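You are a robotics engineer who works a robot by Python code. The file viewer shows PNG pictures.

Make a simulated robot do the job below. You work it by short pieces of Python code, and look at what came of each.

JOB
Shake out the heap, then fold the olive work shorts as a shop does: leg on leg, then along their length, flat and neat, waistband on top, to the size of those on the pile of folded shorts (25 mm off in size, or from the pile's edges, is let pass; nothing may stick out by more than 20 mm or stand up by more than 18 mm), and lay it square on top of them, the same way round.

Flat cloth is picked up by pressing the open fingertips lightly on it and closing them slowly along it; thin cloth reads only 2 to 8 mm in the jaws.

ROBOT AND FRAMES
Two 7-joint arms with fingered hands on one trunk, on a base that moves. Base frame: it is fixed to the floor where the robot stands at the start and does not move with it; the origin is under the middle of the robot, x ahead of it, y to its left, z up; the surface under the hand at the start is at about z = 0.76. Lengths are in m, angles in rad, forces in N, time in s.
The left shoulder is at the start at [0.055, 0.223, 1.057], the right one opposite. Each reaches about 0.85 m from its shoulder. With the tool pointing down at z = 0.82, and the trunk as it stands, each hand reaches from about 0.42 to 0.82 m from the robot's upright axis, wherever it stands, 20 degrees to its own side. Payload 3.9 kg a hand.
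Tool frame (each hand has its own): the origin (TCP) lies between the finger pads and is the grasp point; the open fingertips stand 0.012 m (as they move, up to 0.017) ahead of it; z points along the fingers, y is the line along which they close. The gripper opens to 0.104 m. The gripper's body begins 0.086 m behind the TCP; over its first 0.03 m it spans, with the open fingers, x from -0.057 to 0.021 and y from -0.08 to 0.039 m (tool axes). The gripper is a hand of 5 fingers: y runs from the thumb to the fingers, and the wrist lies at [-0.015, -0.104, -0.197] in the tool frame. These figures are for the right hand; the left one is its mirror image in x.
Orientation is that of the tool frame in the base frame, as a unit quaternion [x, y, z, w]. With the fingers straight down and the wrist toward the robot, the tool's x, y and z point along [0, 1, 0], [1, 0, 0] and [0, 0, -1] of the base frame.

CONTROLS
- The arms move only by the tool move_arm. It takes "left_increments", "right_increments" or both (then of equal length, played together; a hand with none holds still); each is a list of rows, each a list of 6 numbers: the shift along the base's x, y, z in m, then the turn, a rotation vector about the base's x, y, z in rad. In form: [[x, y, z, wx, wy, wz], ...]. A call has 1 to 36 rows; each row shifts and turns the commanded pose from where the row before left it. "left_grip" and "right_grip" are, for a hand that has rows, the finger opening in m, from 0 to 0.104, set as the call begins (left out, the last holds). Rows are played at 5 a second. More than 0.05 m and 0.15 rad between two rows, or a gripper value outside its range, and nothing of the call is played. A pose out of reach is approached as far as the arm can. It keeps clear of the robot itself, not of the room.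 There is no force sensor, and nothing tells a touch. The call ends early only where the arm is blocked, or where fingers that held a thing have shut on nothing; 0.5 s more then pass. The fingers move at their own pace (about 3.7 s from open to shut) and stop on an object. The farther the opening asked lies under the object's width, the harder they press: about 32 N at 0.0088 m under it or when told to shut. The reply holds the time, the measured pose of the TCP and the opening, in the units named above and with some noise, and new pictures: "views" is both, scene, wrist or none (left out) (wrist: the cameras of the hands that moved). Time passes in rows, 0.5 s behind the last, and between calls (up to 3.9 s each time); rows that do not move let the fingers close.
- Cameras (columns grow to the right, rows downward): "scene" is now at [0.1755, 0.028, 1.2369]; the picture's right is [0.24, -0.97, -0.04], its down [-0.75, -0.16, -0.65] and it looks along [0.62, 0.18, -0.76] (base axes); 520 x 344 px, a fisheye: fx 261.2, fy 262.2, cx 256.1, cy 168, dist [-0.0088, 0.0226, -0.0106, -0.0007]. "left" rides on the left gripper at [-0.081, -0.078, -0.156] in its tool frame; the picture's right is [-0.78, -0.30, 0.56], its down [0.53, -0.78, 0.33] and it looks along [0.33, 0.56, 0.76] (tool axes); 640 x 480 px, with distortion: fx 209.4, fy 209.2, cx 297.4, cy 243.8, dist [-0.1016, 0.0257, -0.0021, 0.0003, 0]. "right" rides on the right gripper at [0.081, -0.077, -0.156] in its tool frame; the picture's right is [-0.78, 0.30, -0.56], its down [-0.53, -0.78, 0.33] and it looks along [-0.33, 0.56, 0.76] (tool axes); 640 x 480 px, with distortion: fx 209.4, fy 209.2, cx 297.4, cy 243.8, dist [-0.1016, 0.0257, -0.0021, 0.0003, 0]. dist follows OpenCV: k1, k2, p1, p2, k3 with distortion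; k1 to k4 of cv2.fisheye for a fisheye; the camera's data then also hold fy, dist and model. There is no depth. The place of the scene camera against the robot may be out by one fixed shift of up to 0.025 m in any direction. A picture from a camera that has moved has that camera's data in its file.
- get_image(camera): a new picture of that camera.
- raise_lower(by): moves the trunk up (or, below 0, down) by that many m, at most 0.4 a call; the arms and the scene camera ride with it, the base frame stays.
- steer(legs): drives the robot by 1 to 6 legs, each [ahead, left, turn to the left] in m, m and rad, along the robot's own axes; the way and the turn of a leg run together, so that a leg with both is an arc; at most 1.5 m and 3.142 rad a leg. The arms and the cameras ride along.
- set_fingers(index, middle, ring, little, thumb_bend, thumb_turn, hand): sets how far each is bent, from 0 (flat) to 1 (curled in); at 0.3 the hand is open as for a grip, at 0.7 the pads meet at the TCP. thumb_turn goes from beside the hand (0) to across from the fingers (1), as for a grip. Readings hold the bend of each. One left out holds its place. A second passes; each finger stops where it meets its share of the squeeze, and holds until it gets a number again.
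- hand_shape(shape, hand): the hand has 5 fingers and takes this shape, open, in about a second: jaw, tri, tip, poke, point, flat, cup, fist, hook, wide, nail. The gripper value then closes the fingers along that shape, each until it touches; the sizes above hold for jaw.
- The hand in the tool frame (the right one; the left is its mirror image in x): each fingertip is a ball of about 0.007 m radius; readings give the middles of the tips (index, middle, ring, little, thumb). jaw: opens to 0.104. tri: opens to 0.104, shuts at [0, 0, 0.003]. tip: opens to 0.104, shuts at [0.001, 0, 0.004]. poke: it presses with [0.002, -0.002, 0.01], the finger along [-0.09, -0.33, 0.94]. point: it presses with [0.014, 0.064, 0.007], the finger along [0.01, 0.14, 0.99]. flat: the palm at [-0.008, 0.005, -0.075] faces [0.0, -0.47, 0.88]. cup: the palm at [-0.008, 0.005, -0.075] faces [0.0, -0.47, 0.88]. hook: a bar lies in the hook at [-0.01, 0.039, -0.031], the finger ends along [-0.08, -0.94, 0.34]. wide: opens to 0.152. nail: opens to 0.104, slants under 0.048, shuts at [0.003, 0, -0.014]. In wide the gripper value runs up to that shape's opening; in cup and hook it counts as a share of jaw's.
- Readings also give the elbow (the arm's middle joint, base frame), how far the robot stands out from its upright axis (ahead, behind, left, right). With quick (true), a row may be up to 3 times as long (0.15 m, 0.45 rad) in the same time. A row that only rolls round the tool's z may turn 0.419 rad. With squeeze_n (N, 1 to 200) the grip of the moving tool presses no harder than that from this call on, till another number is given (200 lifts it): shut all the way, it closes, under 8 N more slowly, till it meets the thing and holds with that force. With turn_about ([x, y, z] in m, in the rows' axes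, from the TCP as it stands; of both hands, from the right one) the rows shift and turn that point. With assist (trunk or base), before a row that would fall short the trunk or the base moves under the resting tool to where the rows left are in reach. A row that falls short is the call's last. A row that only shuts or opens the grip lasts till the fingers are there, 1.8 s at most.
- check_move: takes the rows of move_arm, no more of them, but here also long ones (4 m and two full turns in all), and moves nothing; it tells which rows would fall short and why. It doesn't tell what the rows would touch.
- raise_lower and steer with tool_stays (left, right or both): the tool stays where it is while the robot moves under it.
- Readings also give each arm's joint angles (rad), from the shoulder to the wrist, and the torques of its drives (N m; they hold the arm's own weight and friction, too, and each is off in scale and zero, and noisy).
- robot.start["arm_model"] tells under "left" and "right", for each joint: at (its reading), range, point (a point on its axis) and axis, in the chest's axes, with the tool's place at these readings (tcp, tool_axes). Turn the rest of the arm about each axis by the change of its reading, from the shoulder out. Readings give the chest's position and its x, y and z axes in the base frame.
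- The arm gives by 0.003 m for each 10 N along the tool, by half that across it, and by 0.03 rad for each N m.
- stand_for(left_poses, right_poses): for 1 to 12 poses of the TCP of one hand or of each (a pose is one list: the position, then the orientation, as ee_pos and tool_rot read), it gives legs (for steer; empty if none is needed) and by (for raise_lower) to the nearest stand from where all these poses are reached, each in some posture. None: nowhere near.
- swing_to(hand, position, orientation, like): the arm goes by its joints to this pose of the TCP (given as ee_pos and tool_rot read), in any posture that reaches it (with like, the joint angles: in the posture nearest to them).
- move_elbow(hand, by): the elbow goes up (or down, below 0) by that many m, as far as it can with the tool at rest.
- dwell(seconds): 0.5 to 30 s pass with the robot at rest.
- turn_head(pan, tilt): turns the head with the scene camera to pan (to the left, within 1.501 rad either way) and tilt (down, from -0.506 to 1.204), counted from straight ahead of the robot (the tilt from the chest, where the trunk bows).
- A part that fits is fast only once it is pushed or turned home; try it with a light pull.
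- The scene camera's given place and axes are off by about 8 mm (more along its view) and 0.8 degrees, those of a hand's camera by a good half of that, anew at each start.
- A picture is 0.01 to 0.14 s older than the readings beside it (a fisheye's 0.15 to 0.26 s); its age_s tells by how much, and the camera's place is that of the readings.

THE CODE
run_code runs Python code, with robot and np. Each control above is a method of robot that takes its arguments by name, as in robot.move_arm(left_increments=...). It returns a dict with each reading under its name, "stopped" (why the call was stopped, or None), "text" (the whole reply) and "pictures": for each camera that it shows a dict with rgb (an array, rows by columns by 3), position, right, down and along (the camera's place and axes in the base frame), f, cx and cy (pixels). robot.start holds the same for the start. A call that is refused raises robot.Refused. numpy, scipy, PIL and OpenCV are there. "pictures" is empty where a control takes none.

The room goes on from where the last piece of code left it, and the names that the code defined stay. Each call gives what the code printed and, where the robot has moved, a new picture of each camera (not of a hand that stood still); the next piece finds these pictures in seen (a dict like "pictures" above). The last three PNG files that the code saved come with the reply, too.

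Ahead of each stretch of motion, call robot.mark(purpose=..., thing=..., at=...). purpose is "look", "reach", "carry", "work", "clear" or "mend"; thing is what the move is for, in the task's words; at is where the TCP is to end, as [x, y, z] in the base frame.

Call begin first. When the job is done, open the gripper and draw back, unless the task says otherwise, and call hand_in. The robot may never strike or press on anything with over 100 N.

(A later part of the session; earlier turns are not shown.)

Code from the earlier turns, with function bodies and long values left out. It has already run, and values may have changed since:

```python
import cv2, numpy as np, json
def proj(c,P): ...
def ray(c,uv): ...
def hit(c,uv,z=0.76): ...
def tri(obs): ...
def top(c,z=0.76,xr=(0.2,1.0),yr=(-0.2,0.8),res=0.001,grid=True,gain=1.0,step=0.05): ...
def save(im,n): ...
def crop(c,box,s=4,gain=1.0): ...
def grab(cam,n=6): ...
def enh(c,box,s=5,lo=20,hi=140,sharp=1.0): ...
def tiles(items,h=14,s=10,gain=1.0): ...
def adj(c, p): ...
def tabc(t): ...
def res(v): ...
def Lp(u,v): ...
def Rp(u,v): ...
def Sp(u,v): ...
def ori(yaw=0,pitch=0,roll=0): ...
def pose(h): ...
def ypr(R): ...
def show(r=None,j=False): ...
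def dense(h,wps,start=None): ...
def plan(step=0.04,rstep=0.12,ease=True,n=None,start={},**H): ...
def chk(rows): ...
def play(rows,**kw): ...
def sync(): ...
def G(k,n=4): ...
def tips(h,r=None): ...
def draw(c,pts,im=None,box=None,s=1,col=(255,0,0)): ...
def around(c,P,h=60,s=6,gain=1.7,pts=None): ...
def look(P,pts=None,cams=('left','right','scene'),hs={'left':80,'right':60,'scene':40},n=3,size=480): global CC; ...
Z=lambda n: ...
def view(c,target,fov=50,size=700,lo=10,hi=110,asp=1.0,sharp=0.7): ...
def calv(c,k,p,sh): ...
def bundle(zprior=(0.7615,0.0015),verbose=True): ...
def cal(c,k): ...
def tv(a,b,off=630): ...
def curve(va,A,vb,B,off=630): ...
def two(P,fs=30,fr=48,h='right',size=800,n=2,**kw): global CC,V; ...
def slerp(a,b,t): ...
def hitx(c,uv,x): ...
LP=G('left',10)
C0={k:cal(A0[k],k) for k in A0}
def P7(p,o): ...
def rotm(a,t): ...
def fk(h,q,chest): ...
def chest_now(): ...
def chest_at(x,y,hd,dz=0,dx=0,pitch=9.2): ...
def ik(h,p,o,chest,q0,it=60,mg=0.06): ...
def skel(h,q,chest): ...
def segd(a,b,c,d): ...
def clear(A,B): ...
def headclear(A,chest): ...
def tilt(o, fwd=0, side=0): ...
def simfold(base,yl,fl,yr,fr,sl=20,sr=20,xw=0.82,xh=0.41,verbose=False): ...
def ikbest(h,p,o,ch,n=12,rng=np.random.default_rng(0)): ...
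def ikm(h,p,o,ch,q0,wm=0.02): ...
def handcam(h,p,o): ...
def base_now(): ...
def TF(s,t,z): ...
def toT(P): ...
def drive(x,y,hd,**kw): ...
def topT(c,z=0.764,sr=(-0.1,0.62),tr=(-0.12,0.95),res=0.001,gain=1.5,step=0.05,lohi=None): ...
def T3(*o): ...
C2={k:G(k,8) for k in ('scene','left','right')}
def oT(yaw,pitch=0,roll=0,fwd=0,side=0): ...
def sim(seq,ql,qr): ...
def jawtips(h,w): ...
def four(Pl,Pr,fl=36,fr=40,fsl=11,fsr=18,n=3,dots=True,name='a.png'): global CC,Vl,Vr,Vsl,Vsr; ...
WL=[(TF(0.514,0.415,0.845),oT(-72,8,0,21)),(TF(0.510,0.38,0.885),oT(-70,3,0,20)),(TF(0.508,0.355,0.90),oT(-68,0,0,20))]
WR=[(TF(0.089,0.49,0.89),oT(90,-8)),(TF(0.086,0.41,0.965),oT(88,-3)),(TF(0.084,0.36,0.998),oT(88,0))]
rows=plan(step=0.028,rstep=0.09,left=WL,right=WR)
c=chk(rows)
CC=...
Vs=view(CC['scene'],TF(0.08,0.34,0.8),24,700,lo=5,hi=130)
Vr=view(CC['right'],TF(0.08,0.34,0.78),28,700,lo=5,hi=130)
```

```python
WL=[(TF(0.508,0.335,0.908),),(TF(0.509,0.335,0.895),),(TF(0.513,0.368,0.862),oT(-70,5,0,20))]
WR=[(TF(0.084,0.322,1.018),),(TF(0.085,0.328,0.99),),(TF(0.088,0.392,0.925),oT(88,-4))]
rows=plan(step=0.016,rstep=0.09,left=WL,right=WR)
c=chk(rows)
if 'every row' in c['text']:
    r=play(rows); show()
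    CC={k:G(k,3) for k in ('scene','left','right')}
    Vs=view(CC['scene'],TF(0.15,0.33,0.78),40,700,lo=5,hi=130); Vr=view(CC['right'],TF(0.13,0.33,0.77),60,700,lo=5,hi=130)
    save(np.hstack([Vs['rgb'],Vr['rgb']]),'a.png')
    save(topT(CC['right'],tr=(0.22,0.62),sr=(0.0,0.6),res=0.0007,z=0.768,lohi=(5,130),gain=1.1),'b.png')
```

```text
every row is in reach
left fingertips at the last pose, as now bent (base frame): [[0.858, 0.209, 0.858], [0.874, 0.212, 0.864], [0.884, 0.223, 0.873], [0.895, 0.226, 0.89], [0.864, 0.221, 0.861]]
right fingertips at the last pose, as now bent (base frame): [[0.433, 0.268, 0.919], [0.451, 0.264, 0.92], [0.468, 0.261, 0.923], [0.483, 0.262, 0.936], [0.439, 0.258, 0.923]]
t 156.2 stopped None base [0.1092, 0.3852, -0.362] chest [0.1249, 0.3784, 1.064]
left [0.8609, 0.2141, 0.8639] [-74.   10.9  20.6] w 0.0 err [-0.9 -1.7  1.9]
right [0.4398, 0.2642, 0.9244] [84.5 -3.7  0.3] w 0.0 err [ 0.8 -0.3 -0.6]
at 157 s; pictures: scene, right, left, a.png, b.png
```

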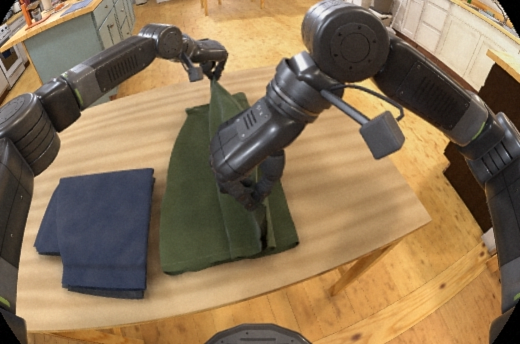

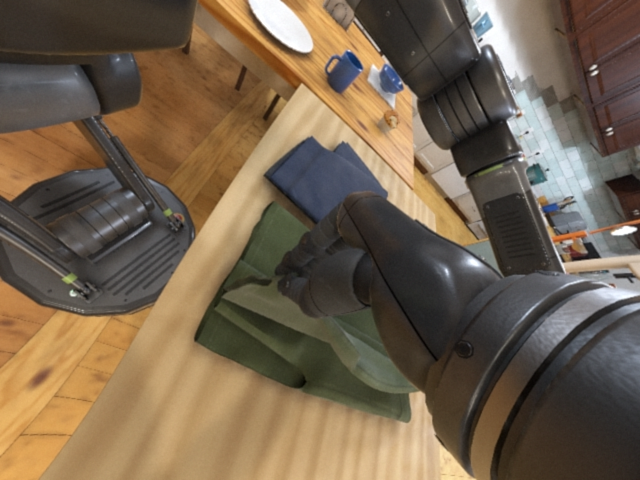

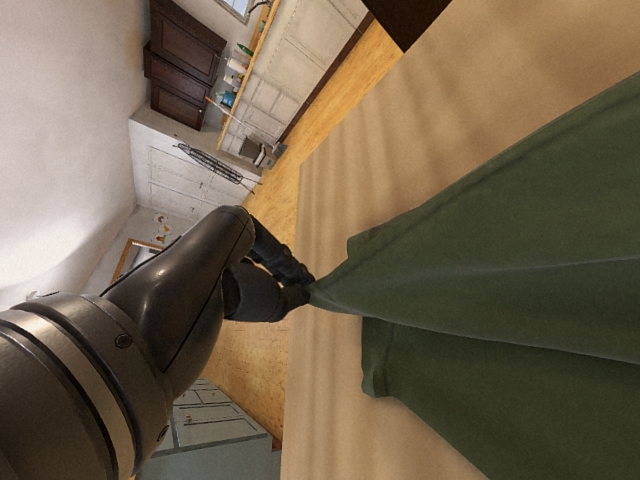

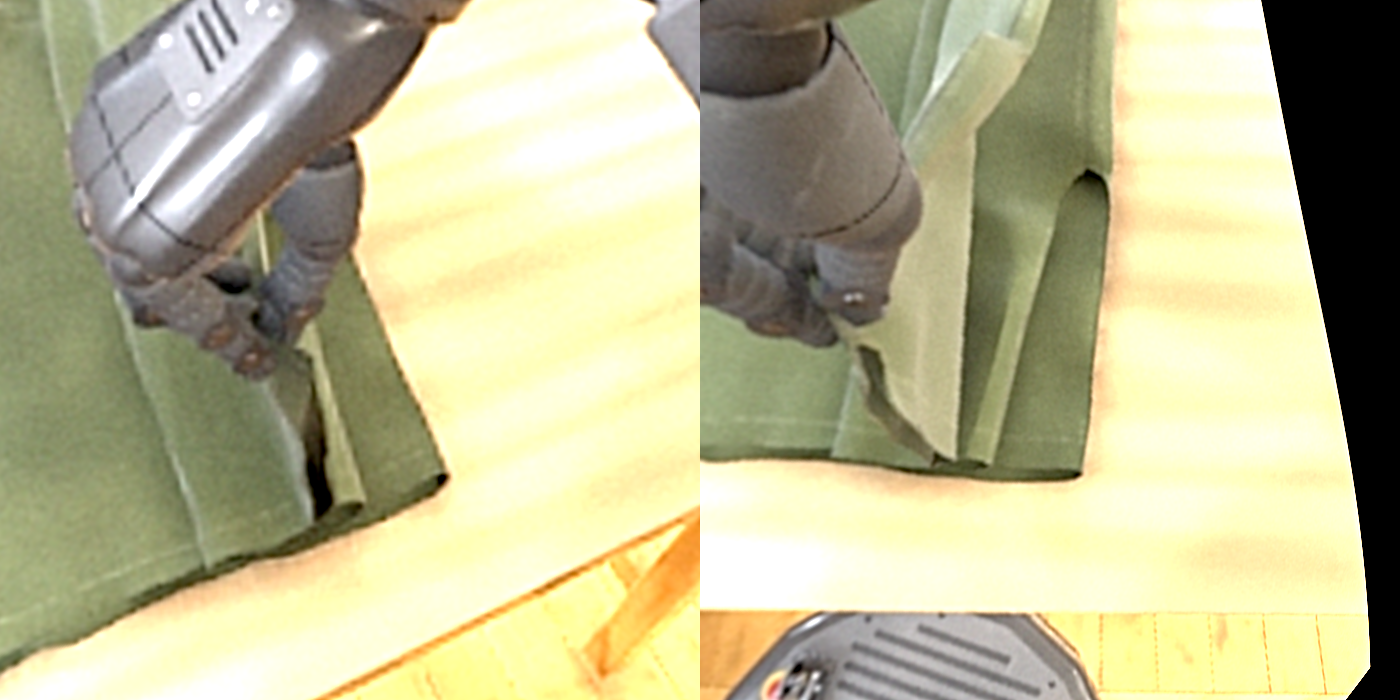

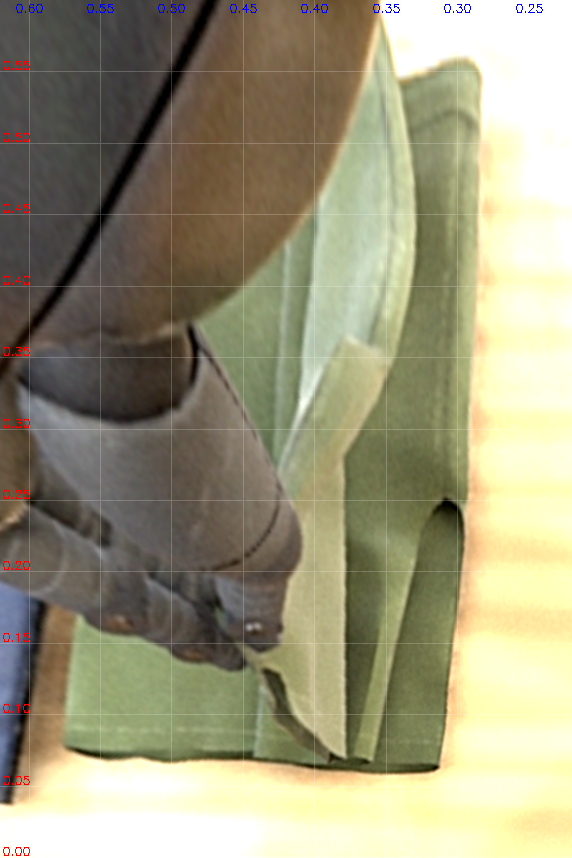

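```python
WL=[(TF(0.509,0.31,0.905),oT(-66,0,0,20)),(TF(0.507,0.25,0.92),oT(-62,-3,0,22)),(TF(0.507,0.205,0.912),oT(-60,-5,0,24))]
WR=[(TF(0.085,0.31,1.0),oT(88,0)),(TF(0.084,0.245,1.025),oT(88,3)),(TF(0.084,0.19,1.018),oT(88,6))]
rows=plan(step=0.025,rstep=0.09,left=WL,right=WR)
c=chk(rows)
if 'every row' in c['text']:
    r=play(rows); show()
    CC={k:G(k,3) for k in ('scene','left','right')}
    save(np.hstack([topT(CC[k],tr=(0.12,0.62),sr=(0.0,0.6),res=0.0007,z=0.766,lohi=(5,130),gain=1.1) for k in ('scene','right')]),'b.png')
```

```text
left hand would fall short: row 9, 10, 11, 12 (row 9: the arm is stretched; short by 0.011 m and 0.017 rad; the last pose is in reach with the trunk moved by -0.15 m; with assist the robot looks for a place from which the rows are in reach)
left fingertips at the last pose, as now bent (base frame): [[0.843, 0.047, 0.908], [0.858, 0.052, 0.914], [0.866, 0.065, 0.924], [0.876, 0.069, 0.941], [0.846, 0.059, 0.912]]
right fingertips at the last pose, as now bent (base frame): [[0.418, 0.068, 1.013], [0.435, 0.063, 1.014], [0.452, 0.06, 1.016], [0.467, 0.059, 1.029], [0.424, 0.057, 1.015]]
at 157 s; pictures: scene
```

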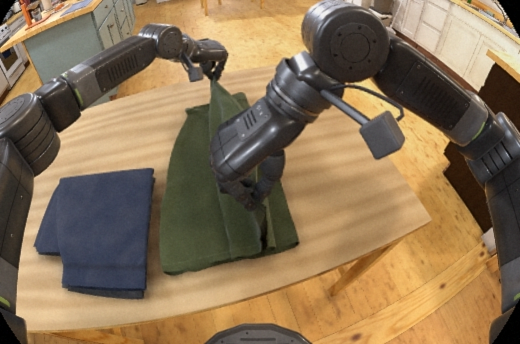

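```python
WL=[(TF(0.509,0.32,0.903),oT(-64,8,0,26)),(TF(0.507,0.27,0.922),oT(-58,12,0,32)),(TF(0.506,0.228,0.92),oT(-55,14,0,36))]
rows=plan(step=0.025,rstep=0.09,left=WL,right=WR)
c=chk(rows)
if 'every row' in c['text']:
    r=play(rows); show()
    CC={k:G(k,3) for k in ('scene','left','right')}
    save(np.hstack([topT(CC[k],tr=(0.12,0.62),sr=(0.0,0.6),res=0.0007,z=0.766,lohi=(5,130),gain=1.1) for k in ('scene','right')]),'b.png')
```

```text
every row is in reach
left fingertips at the last pose, as now bent (base frame): [[0.845, 0.068, 0.917], [0.858, 0.075, 0.926], [0.863, 0.09, 0.935], [0.867, 0.099, 0.952], [0.848, 0.081, 0.918]]
right fingertips at the last pose, as now bent (base frame): [[0.418, 0.068, 1.013], [0.435, 0.063, 1.014], [0.452, 0.06, 1.016], [0.467, 0.059, 1.029], [0.424, 0.057, 1.015]]
t 160.2 stopped None base [0.1092, 0.3852, -0.362] chest [0.124, 0.3771, 1.065]
left [0.8452, 0.0736, 0.9221] [-70.   31.7  35.1] w 0.0 err [-1.5 -2.9  2.1]
right [0.4243, 0.0625, 1.0179] [84.6  5.9  0.4] w 0.0 err [ 1.1 -0.6 -0.1]
at 161 s; pictures: scene, right, left, b.png
```

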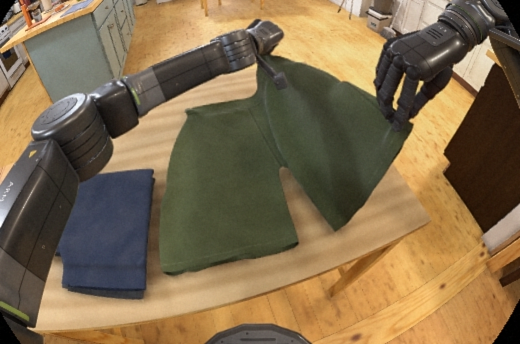

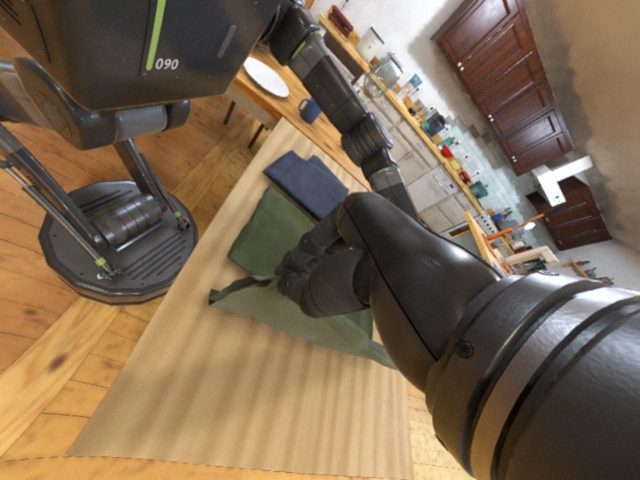

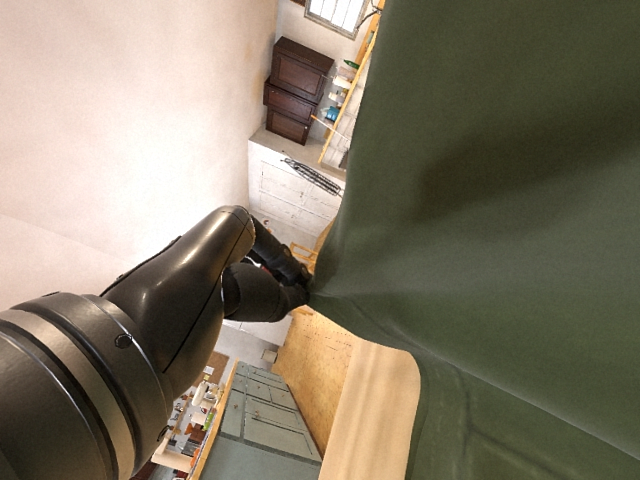

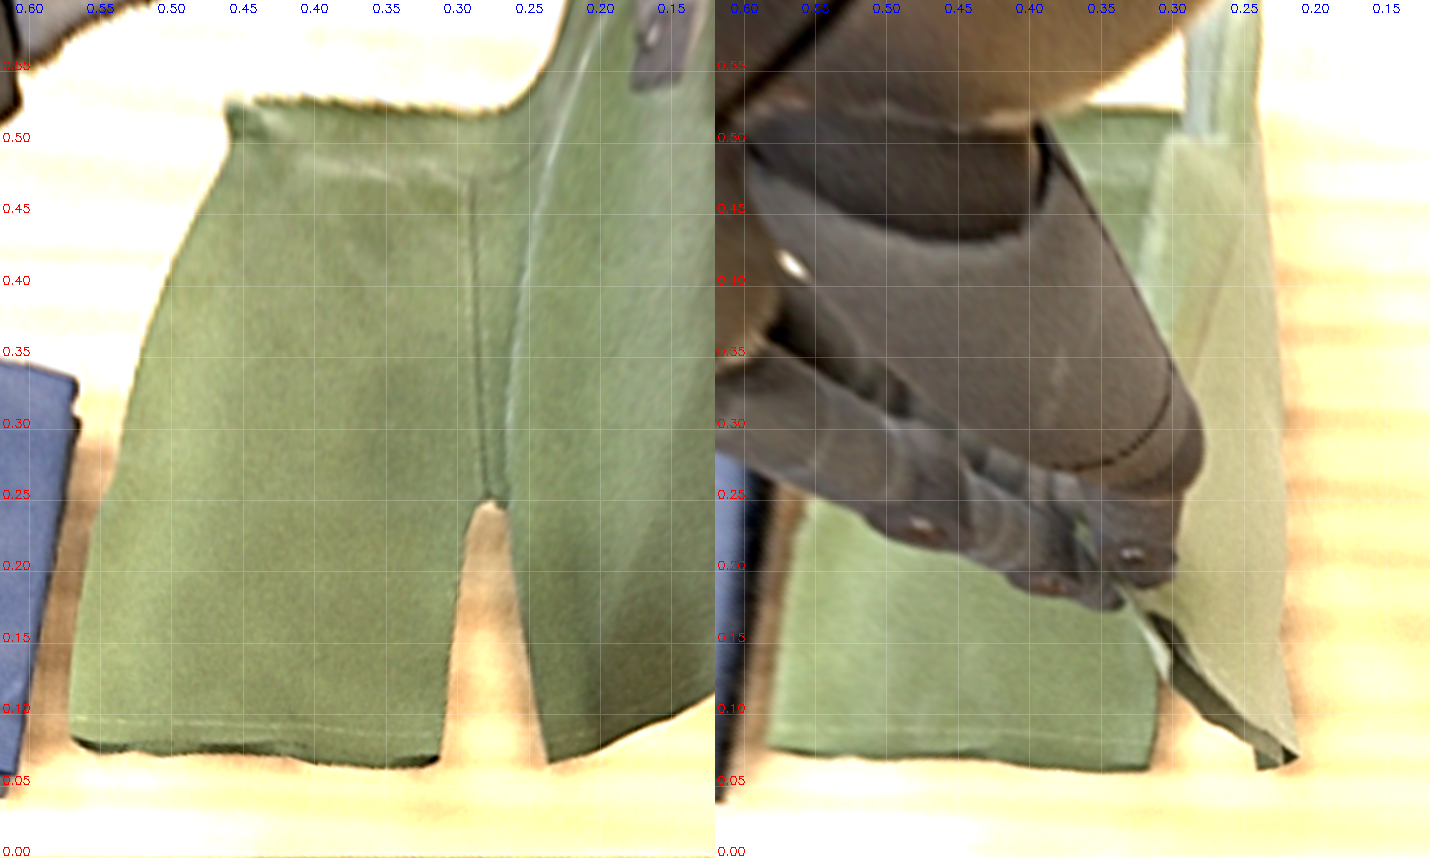

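```python
Vs=view(CC['scene'],TF(0.27,0.2,0.92),70,800,lo=5,hi=130); Vr=view(CC['right'],TF(0.27,0.2,0.92),70,800,lo=5,hi=130)
pl,pr=pose('left')[0],pose('right')[0]
ch_=[pl+(pr-pl)*t for t in np.linspace(0,1,9)]
save(np.hstack([draw(Vs,ch_),draw(Vr,ch_)]),'a.png')
Vl=view(CC['left'],TF(0.40,0.2,0.92),100,800,lo=5,hi=130); save(draw(Vl,ch_),'b.png')
```

```text
at 161 s; pictures: a.png, b.png
```

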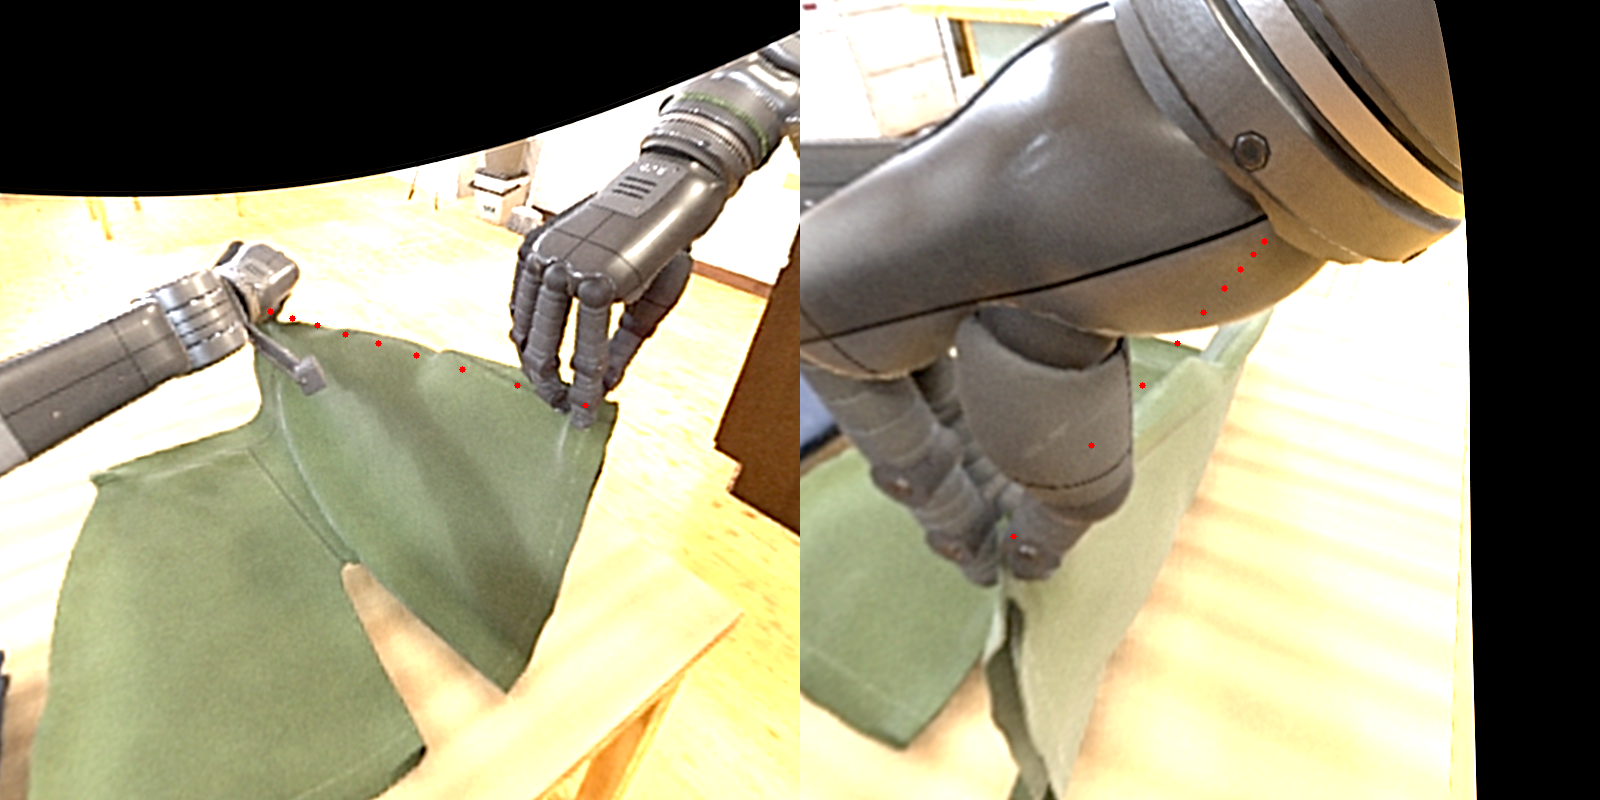

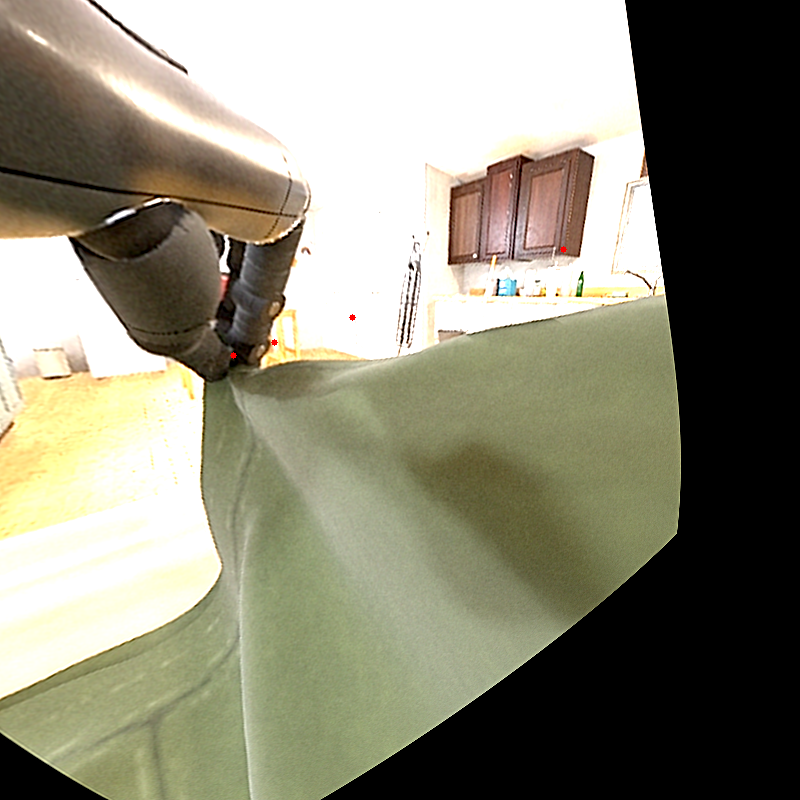

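```python
WL=[(TF(0.507,0.255,0.905),oT(-60,14,0,32)),(TF(0.509,0.285,0.885),oT(-66,16,0,27)),(TF(0.512,0.33,0.855),oT(-72,18,0,23))]
WR=[(TF(0.085,0.275,1.016),oT(88,-2)),(TF(0.087,0.315,0.98),oT(90,-8)),(TF(0.090,0.385,0.915),oT(90,-14))]
rows=plan(step=0.02,rstep=0.09,left=WL,right=WR)
c=chk(rows)
if 'every row' in c['text']:
    robot.mark(purpose='work',thing='olive shorts: fold leg on leg',at=list(map(float,TF(0.092,0.54,0.785))))
    r=play(rows); show()
    CC={k:G(k,3) for k in ('scene','left','right')}
    save(np.hstack([topT(CC[k],tr=(0.2,0.62),sr=(0.0,0.6),res=0.0007,z=0.768,lohi=(5,130),gain=1.1) for k in ('scene','right')]),'b.png')
```

```text
every row is in reach
left fingertips at the last pose, as now bent (base frame): [[0.855, 0.171, 0.852], [0.87, 0.172, 0.859], [0.881, 0.184, 0.867], [0.89, 0.19, 0.884], [0.862, 0.182, 0.853]]
right fingertips at the last pose, as now bent (base frame): [[0.435, 0.26, 0.91], [0.453, 0.256, 0.91], [0.47, 0.255, 0.913], [0.485, 0.259, 0.925], [0.441, 0.251, 0.914]]
t 164.8 stopped None base [0.1092, 0.3852, -0.362] chest [0.1252, 0.3785, 1.0633]
left [0.8581, 0.1754, 0.8574] [-81.6  23.3  25.1] w 0.0 err [-0.5 -2.6  2.4]
right [0.4417, 0.2567, 0.9148] [ 86.4 -13.7   0.2] w 0.0 err [ 1.2 -0.7 -0.2]
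at 165 s; pictures: scene, right, left, b.png
```

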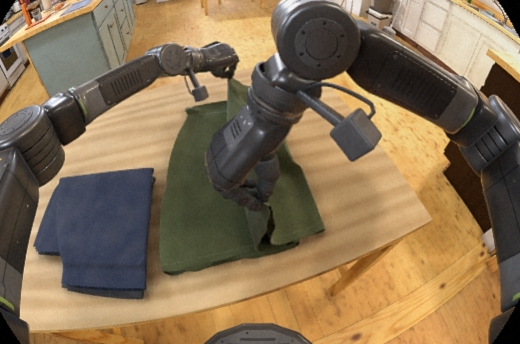

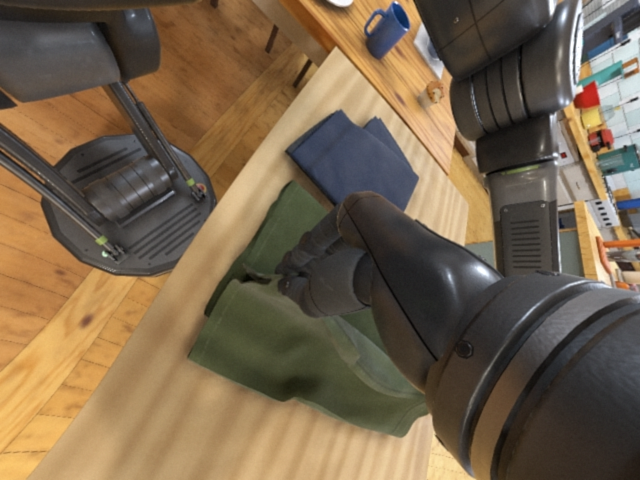

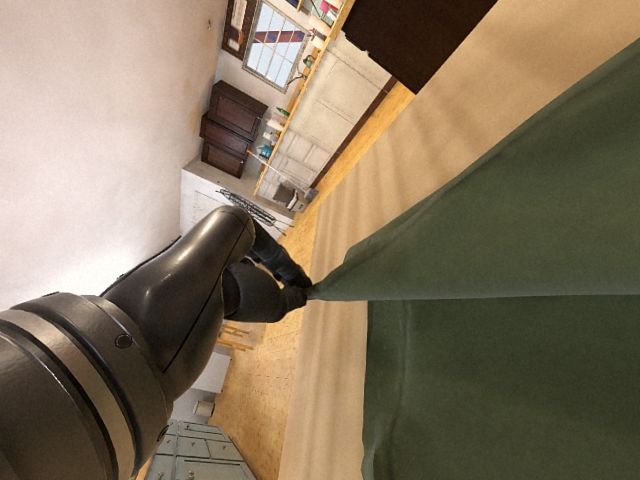

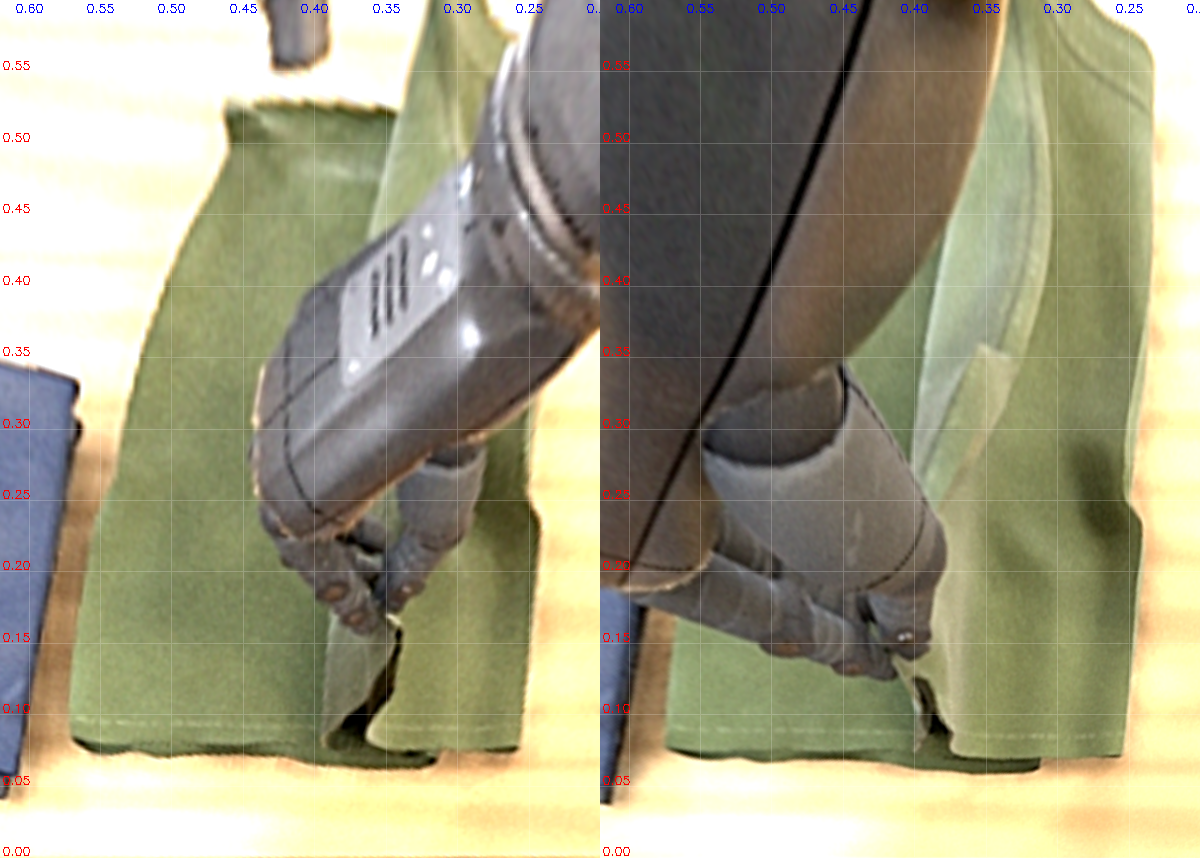

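```python
WL=[(TF(0.515,0.372,0.822),oT(-75,20,0,22)),(TF(0.517,0.405,0.798),oT(-77,22,0,22)),(TF(0.517,0.424,0.788),oT(-78,22,0,22))]
WR=[(TF(0.090,0.455,0.85),oT(90,-17)),(TF(0.090,0.505,0.803),oT(90,-20)),(TF(0.090,0.528,0.789),oT(90,-20))]
rows=plan(step=0.018,rstep=0.09,left=WL,right=WR)
c=chk(rows)
if 'every row' in c['text']:
    r=play(rows); show()
    CC={k:G(k,3) for k in ('scene','left','right')}
    save(np.hstack([topT(CC[k],tr=(0.22,0.62),sr=(0.0,0.6),res=0.0008,z=0.768,lohi=(5,130),gain=1.1) for k in ('scene','right','left')]),'b.png')
```

```text
every row is in reach
left fingertips at the last pose, as now bent (base frame): [[0.867, 0.266, 0.787], [0.881, 0.263, 0.792], [0.893, 0.275, 0.8], [0.902, 0.28, 0.817], [0.877, 0.276, 0.788]]
right fingertips at the last pose, as now bent (base frame): [[0.443, 0.402, 0.782], [0.461, 0.398, 0.784], [0.478, 0.397, 0.788], [0.493, 0.403, 0.799], [0.45, 0.393, 0.789]]
t 168.1 stopped None base [0.1092, 0.3852, -0.362] chest [0.1255, 0.3799, 1.0634]
left [0.8679, 0.2697, 0.79] [-88.5  24.4  24.6] w 0.0 err [-1.2 -1.8  2. ]
right [0.4503, 0.3994, 0.7884] [ 86.4 -19.9   0.1] w 0.0 err [ 1.4 -0.8 -0.6]
at 168 s; pictures: scene, right, left, b.png
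```

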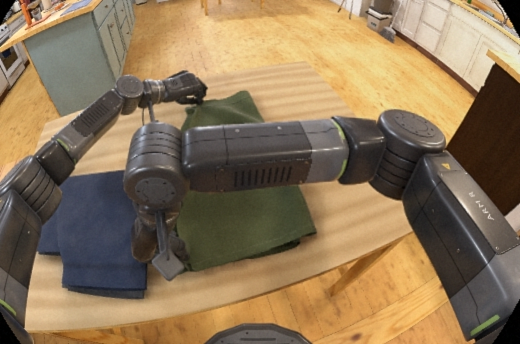

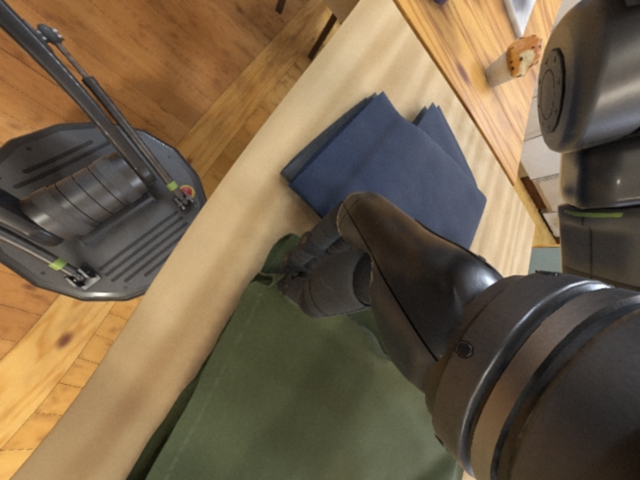

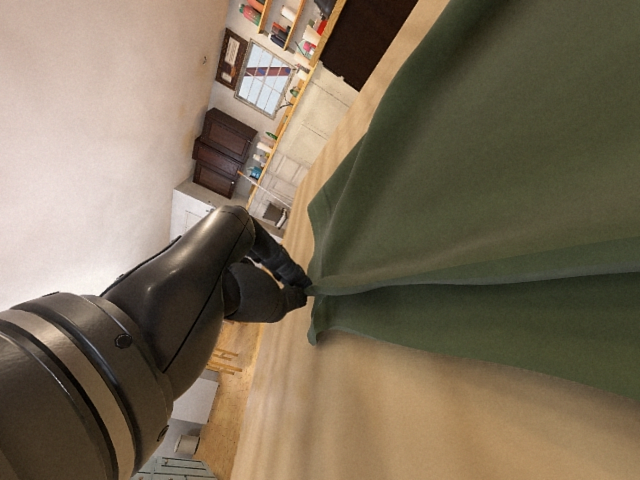

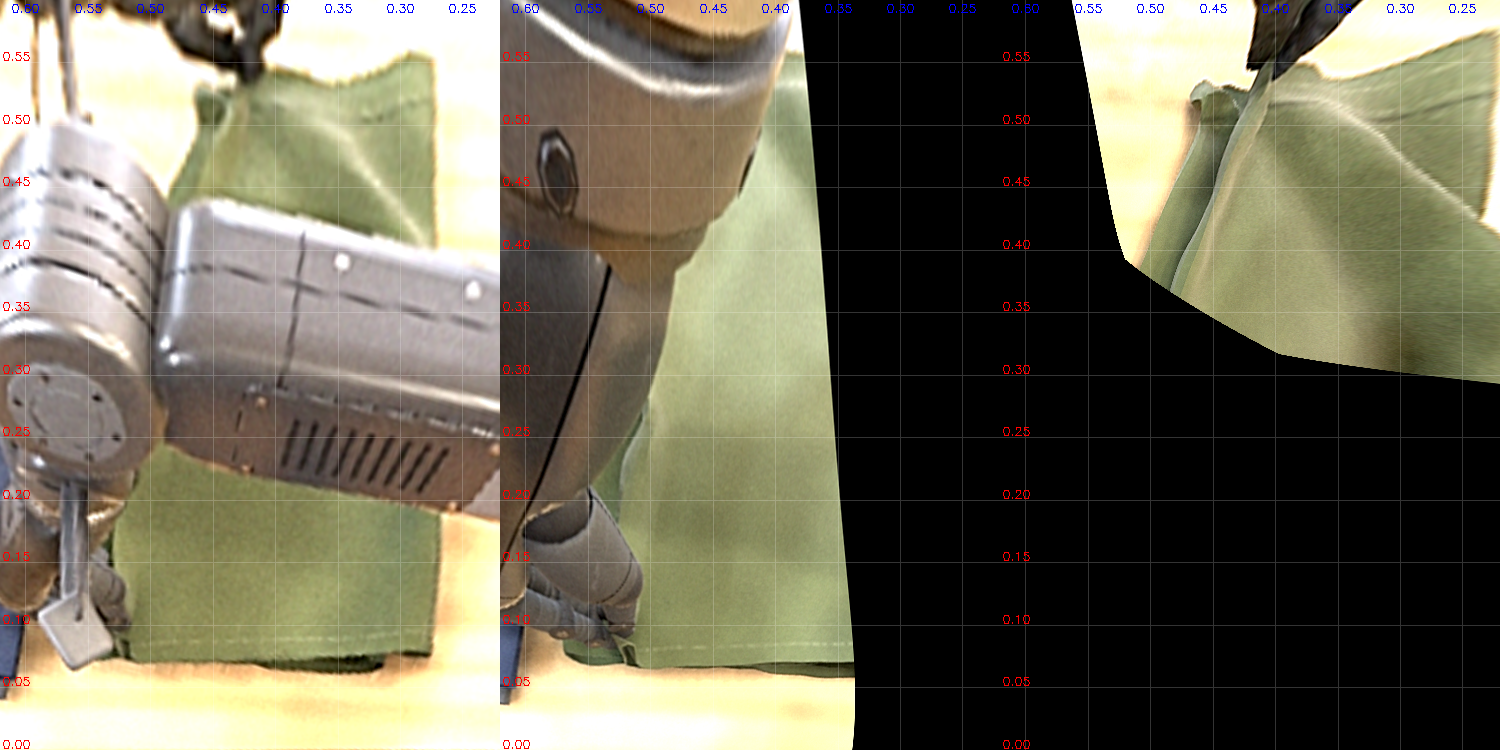

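```python
rows=plan(step=0.008,left=[(TF(0.519,0.437,0.786),)],right=[(TF(0.089,0.554,0.788),)])
c=chk(rows)
if 'every row' in c['text']:
    r=play(rows); show(); print(toT(tips('right')))
    CC={k:G(k,3) for k in ('scene','left','right')}
    save(np.hstack([topT(CC[k],tr=(0.22,0.62),sr=(0.0,0.6),res=0.0008,z=0.768,lohi=(5,130),gain=1.1) for k in ('scene','right','left')]),'b.png')
    save(np.hstack([view(CC['right'],pose('right')[0],40,600,lo=5,hi=120)['rgb'],view(CC['left'],TF(0.45,0.43,0.78),75,600,lo=5,hi=120)['rgb']]),'a.png')
```

```text
every row is in reach
left fingertips at the last pose, as now bent (base frame): [[0.87, 0.279, 0.785], [0.884, 0.275, 0.79], [0.895, 0.288, 0.798], [0.905, 0.293, 0.815], [0.879, 0.289, 0.786]]
right fingertips at the last pose, as now bent (base frame): [[0.444, 0.428, 0.782], [0.462, 0.424, 0.783], [0.479, 0.424, 0.787], [0.494, 0.429, 0.798], [0.45, 0.419, 0.788]]
t 169.5 stopped None base [0.1092, 0.3852, -0.362] chest [0.1255, 0.38, 1.0634]
left [0.8706, 0.2816, 0.788] [-88.9  24.4  24.5] w 0.0 err [-1.2 -2.8  2. ]
right [0.451, 0.4261, 0.7875] [ 86.4 -19.8   0.1] w 0.0 err [ 1.6 -0.1 -0.5]
[[0.0837 0.5564 0.7819]
 [0.1015 0.5536 0.7828]
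 [0.118  0.5528 0.7867]
 [0.1333 0.5596 0.7975]
 [0.0906 0.5473 0.7867]]
at 170 s; pictures: scene, right, left, b.png, a.png
```

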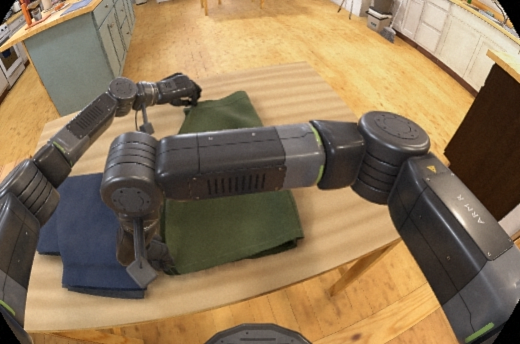

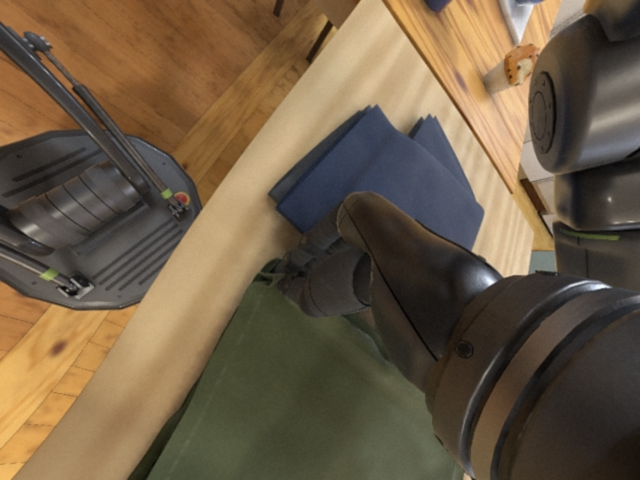

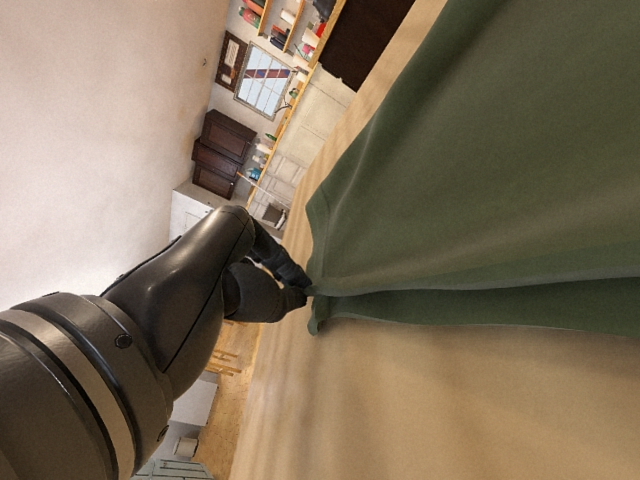

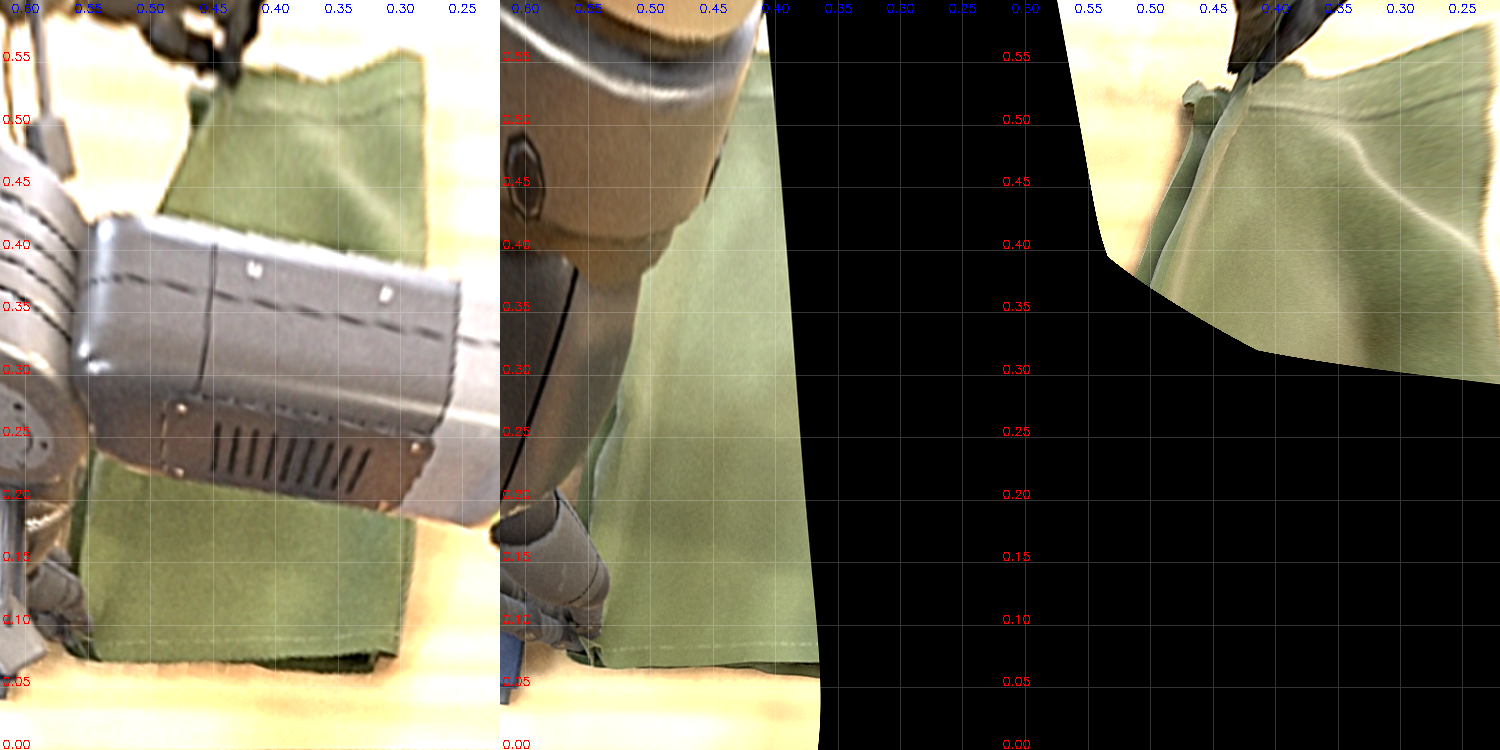

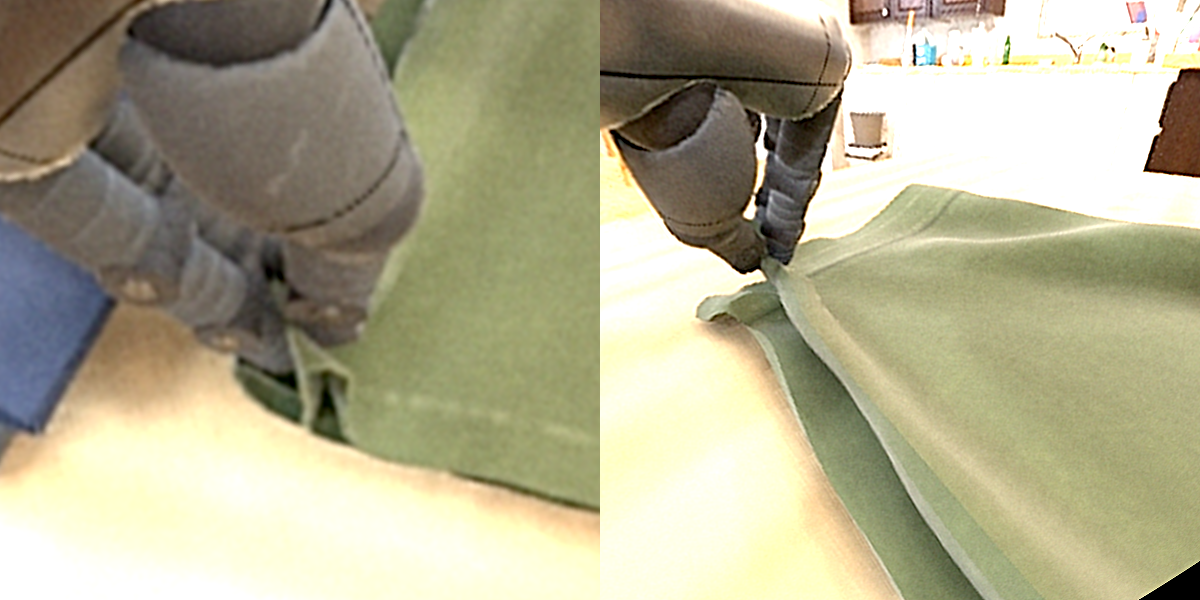

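```python
rows=plan(step=0.03,left=[(TF(0.522,0.447,0.815),),(TF(0.50,0.47,0.87),oT(-65,15,0,20)),(TF(0.47,0.50,0.91),oT(-45,10,0,15))],right=[(TF(0.089,0.558,0.83),),(TF(0.10,0.47,0.91),oT(85,-5)),(TF(0.17,0.20,0.93),oT(60,10))])
rows={h:np.vstack([Z(4),v]) for h,v in rows.items()}
c=chk(rows)
if 'every row' in c['text']:
    robot.mark(purpose='clear',thing='olive shorts, folded leg on leg',at=list(map(float,TF(0.17,0.20,0.93))))
    r=play(rows,left_grip=0.032,right_grip=0.032); show()
    CC={k:G(k,6) for k in ('scene','left','right')}
    save(np.hstack([topT(CC[k],tr=(0.22,0.62),sr=(0.0,0.6),res=0.0008,z=0.768,lohi=(5,130),gain=1.1) for k in ('scene','right','left')]),'b.png')
```

```text
every row is in reach
left fingertips at the last pose, as now bent (base frame): [[0.825, 0.344, 0.909], [0.84, 0.349, 0.911], [0.844, 0.367, 0.917], [0.852, 0.377, 0.932], [0.828, 0.358, 0.909]]
right fingertips at the last pose, as now bent (base frame): [[0.507, 0.075, 0.925], [0.521, 0.063, 0.925], [0.534, 0.052, 0.929], [0.546, 0.043, 0.942], [0.508, 0.063, 0.927]]
t 175.8 stopped None base [0.1092, 0.3852, -0.362] chest [0.1244, 0.3785, 1.0638]
left [0.8257, 0.347, 0.9125] [-49.4  19.5  12.5] w 0.0323 err [-0.9 -3.1  2.5]
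right [0.5109, 0.0674, 0.9296] [56.4 10.   0.4] w 0.0336 err [ 1.3 -0.7 -0.4]
at 176 s; pictures: scene, right, left, b.png
```

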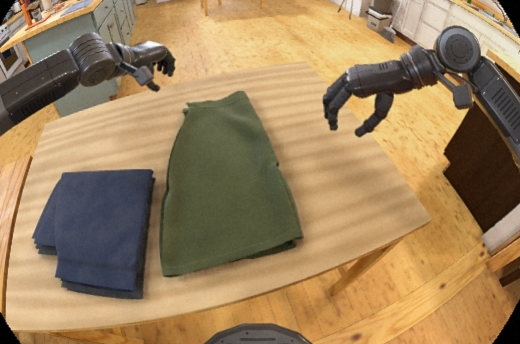

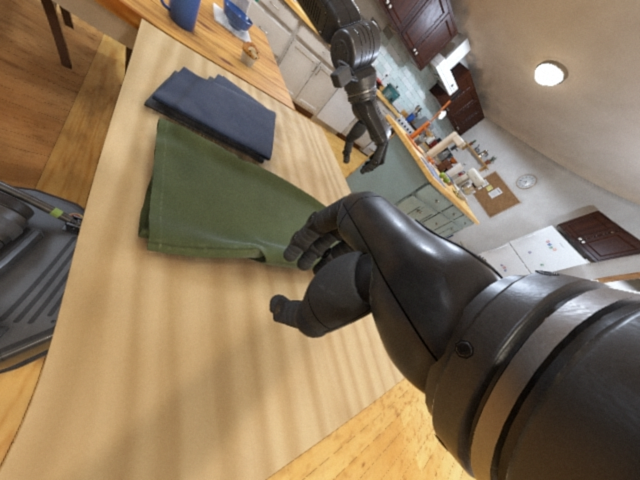

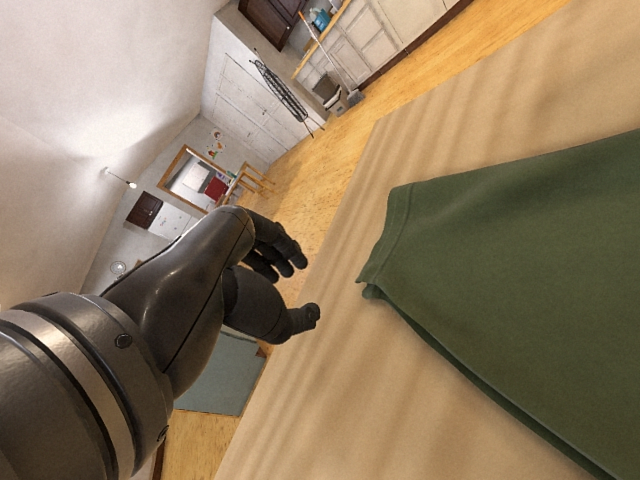

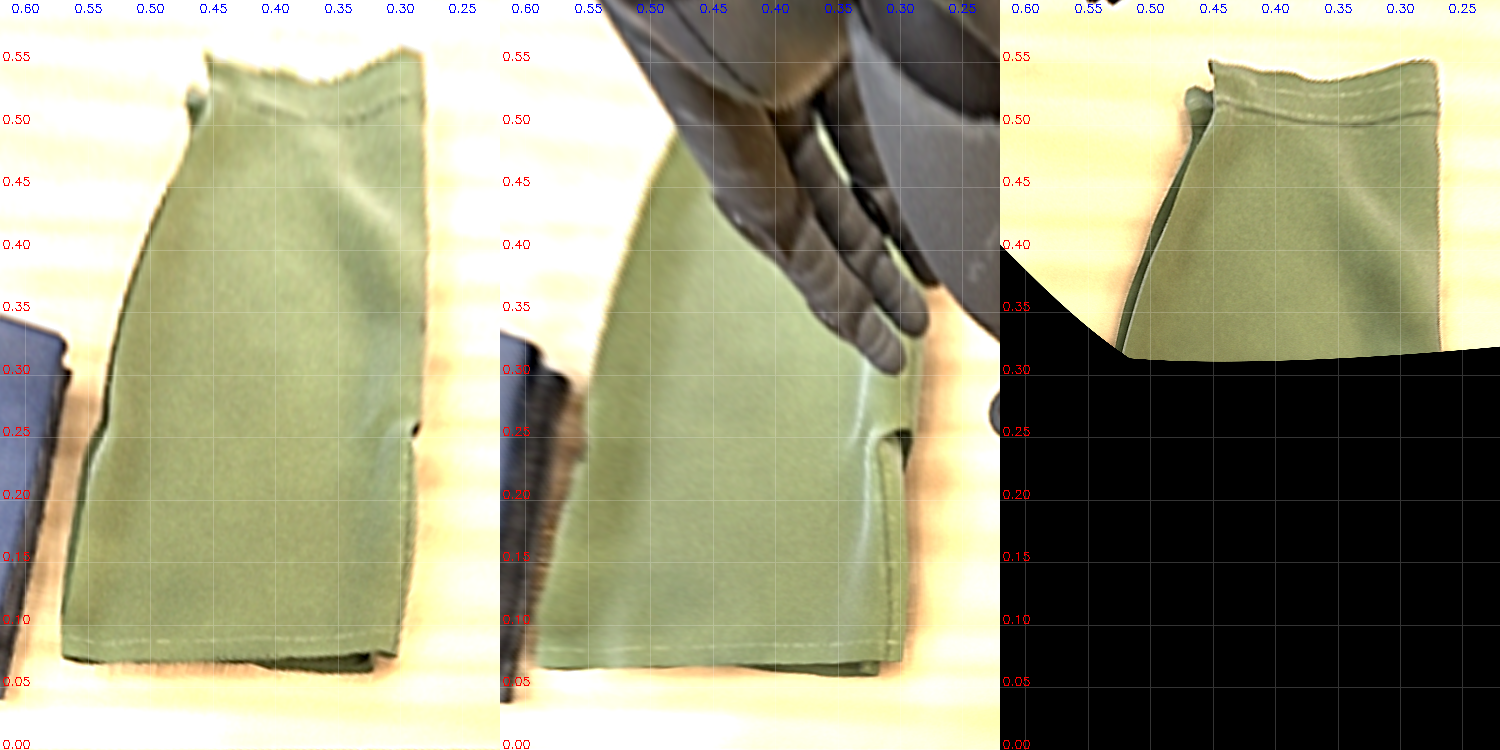

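```python
C3=dict(CC)
save(np.hstack([topT(c,tr=(0.52,0.92),sr=(0.0,0.42),res=0.0008,z=0.788,lohi=(5,150),gain=1.2) for c in (C0['scene'],LP,C2['scene'])]),'a.png')
save(np.hstack([topT(c,tr=(0.52,0.92),sr=(0.0,0.42),res=0.0008,z=0.788,lohi=(5,150),gain=1.2) for c in (C3['scene'],C3['right'])]),'b.png')
save(np.hstack([view(C3['scene'],TF(0.2,0.7,0.78),50,700,lo=5,hi=130)['rgb'],view(C3['right'],TF(0.2,0.62,0.78),50,700,lo=5,hi=130)['rgb']]),'c.png')
```

```text
at 176 s; pictures: a.png, b.png, c.png
```

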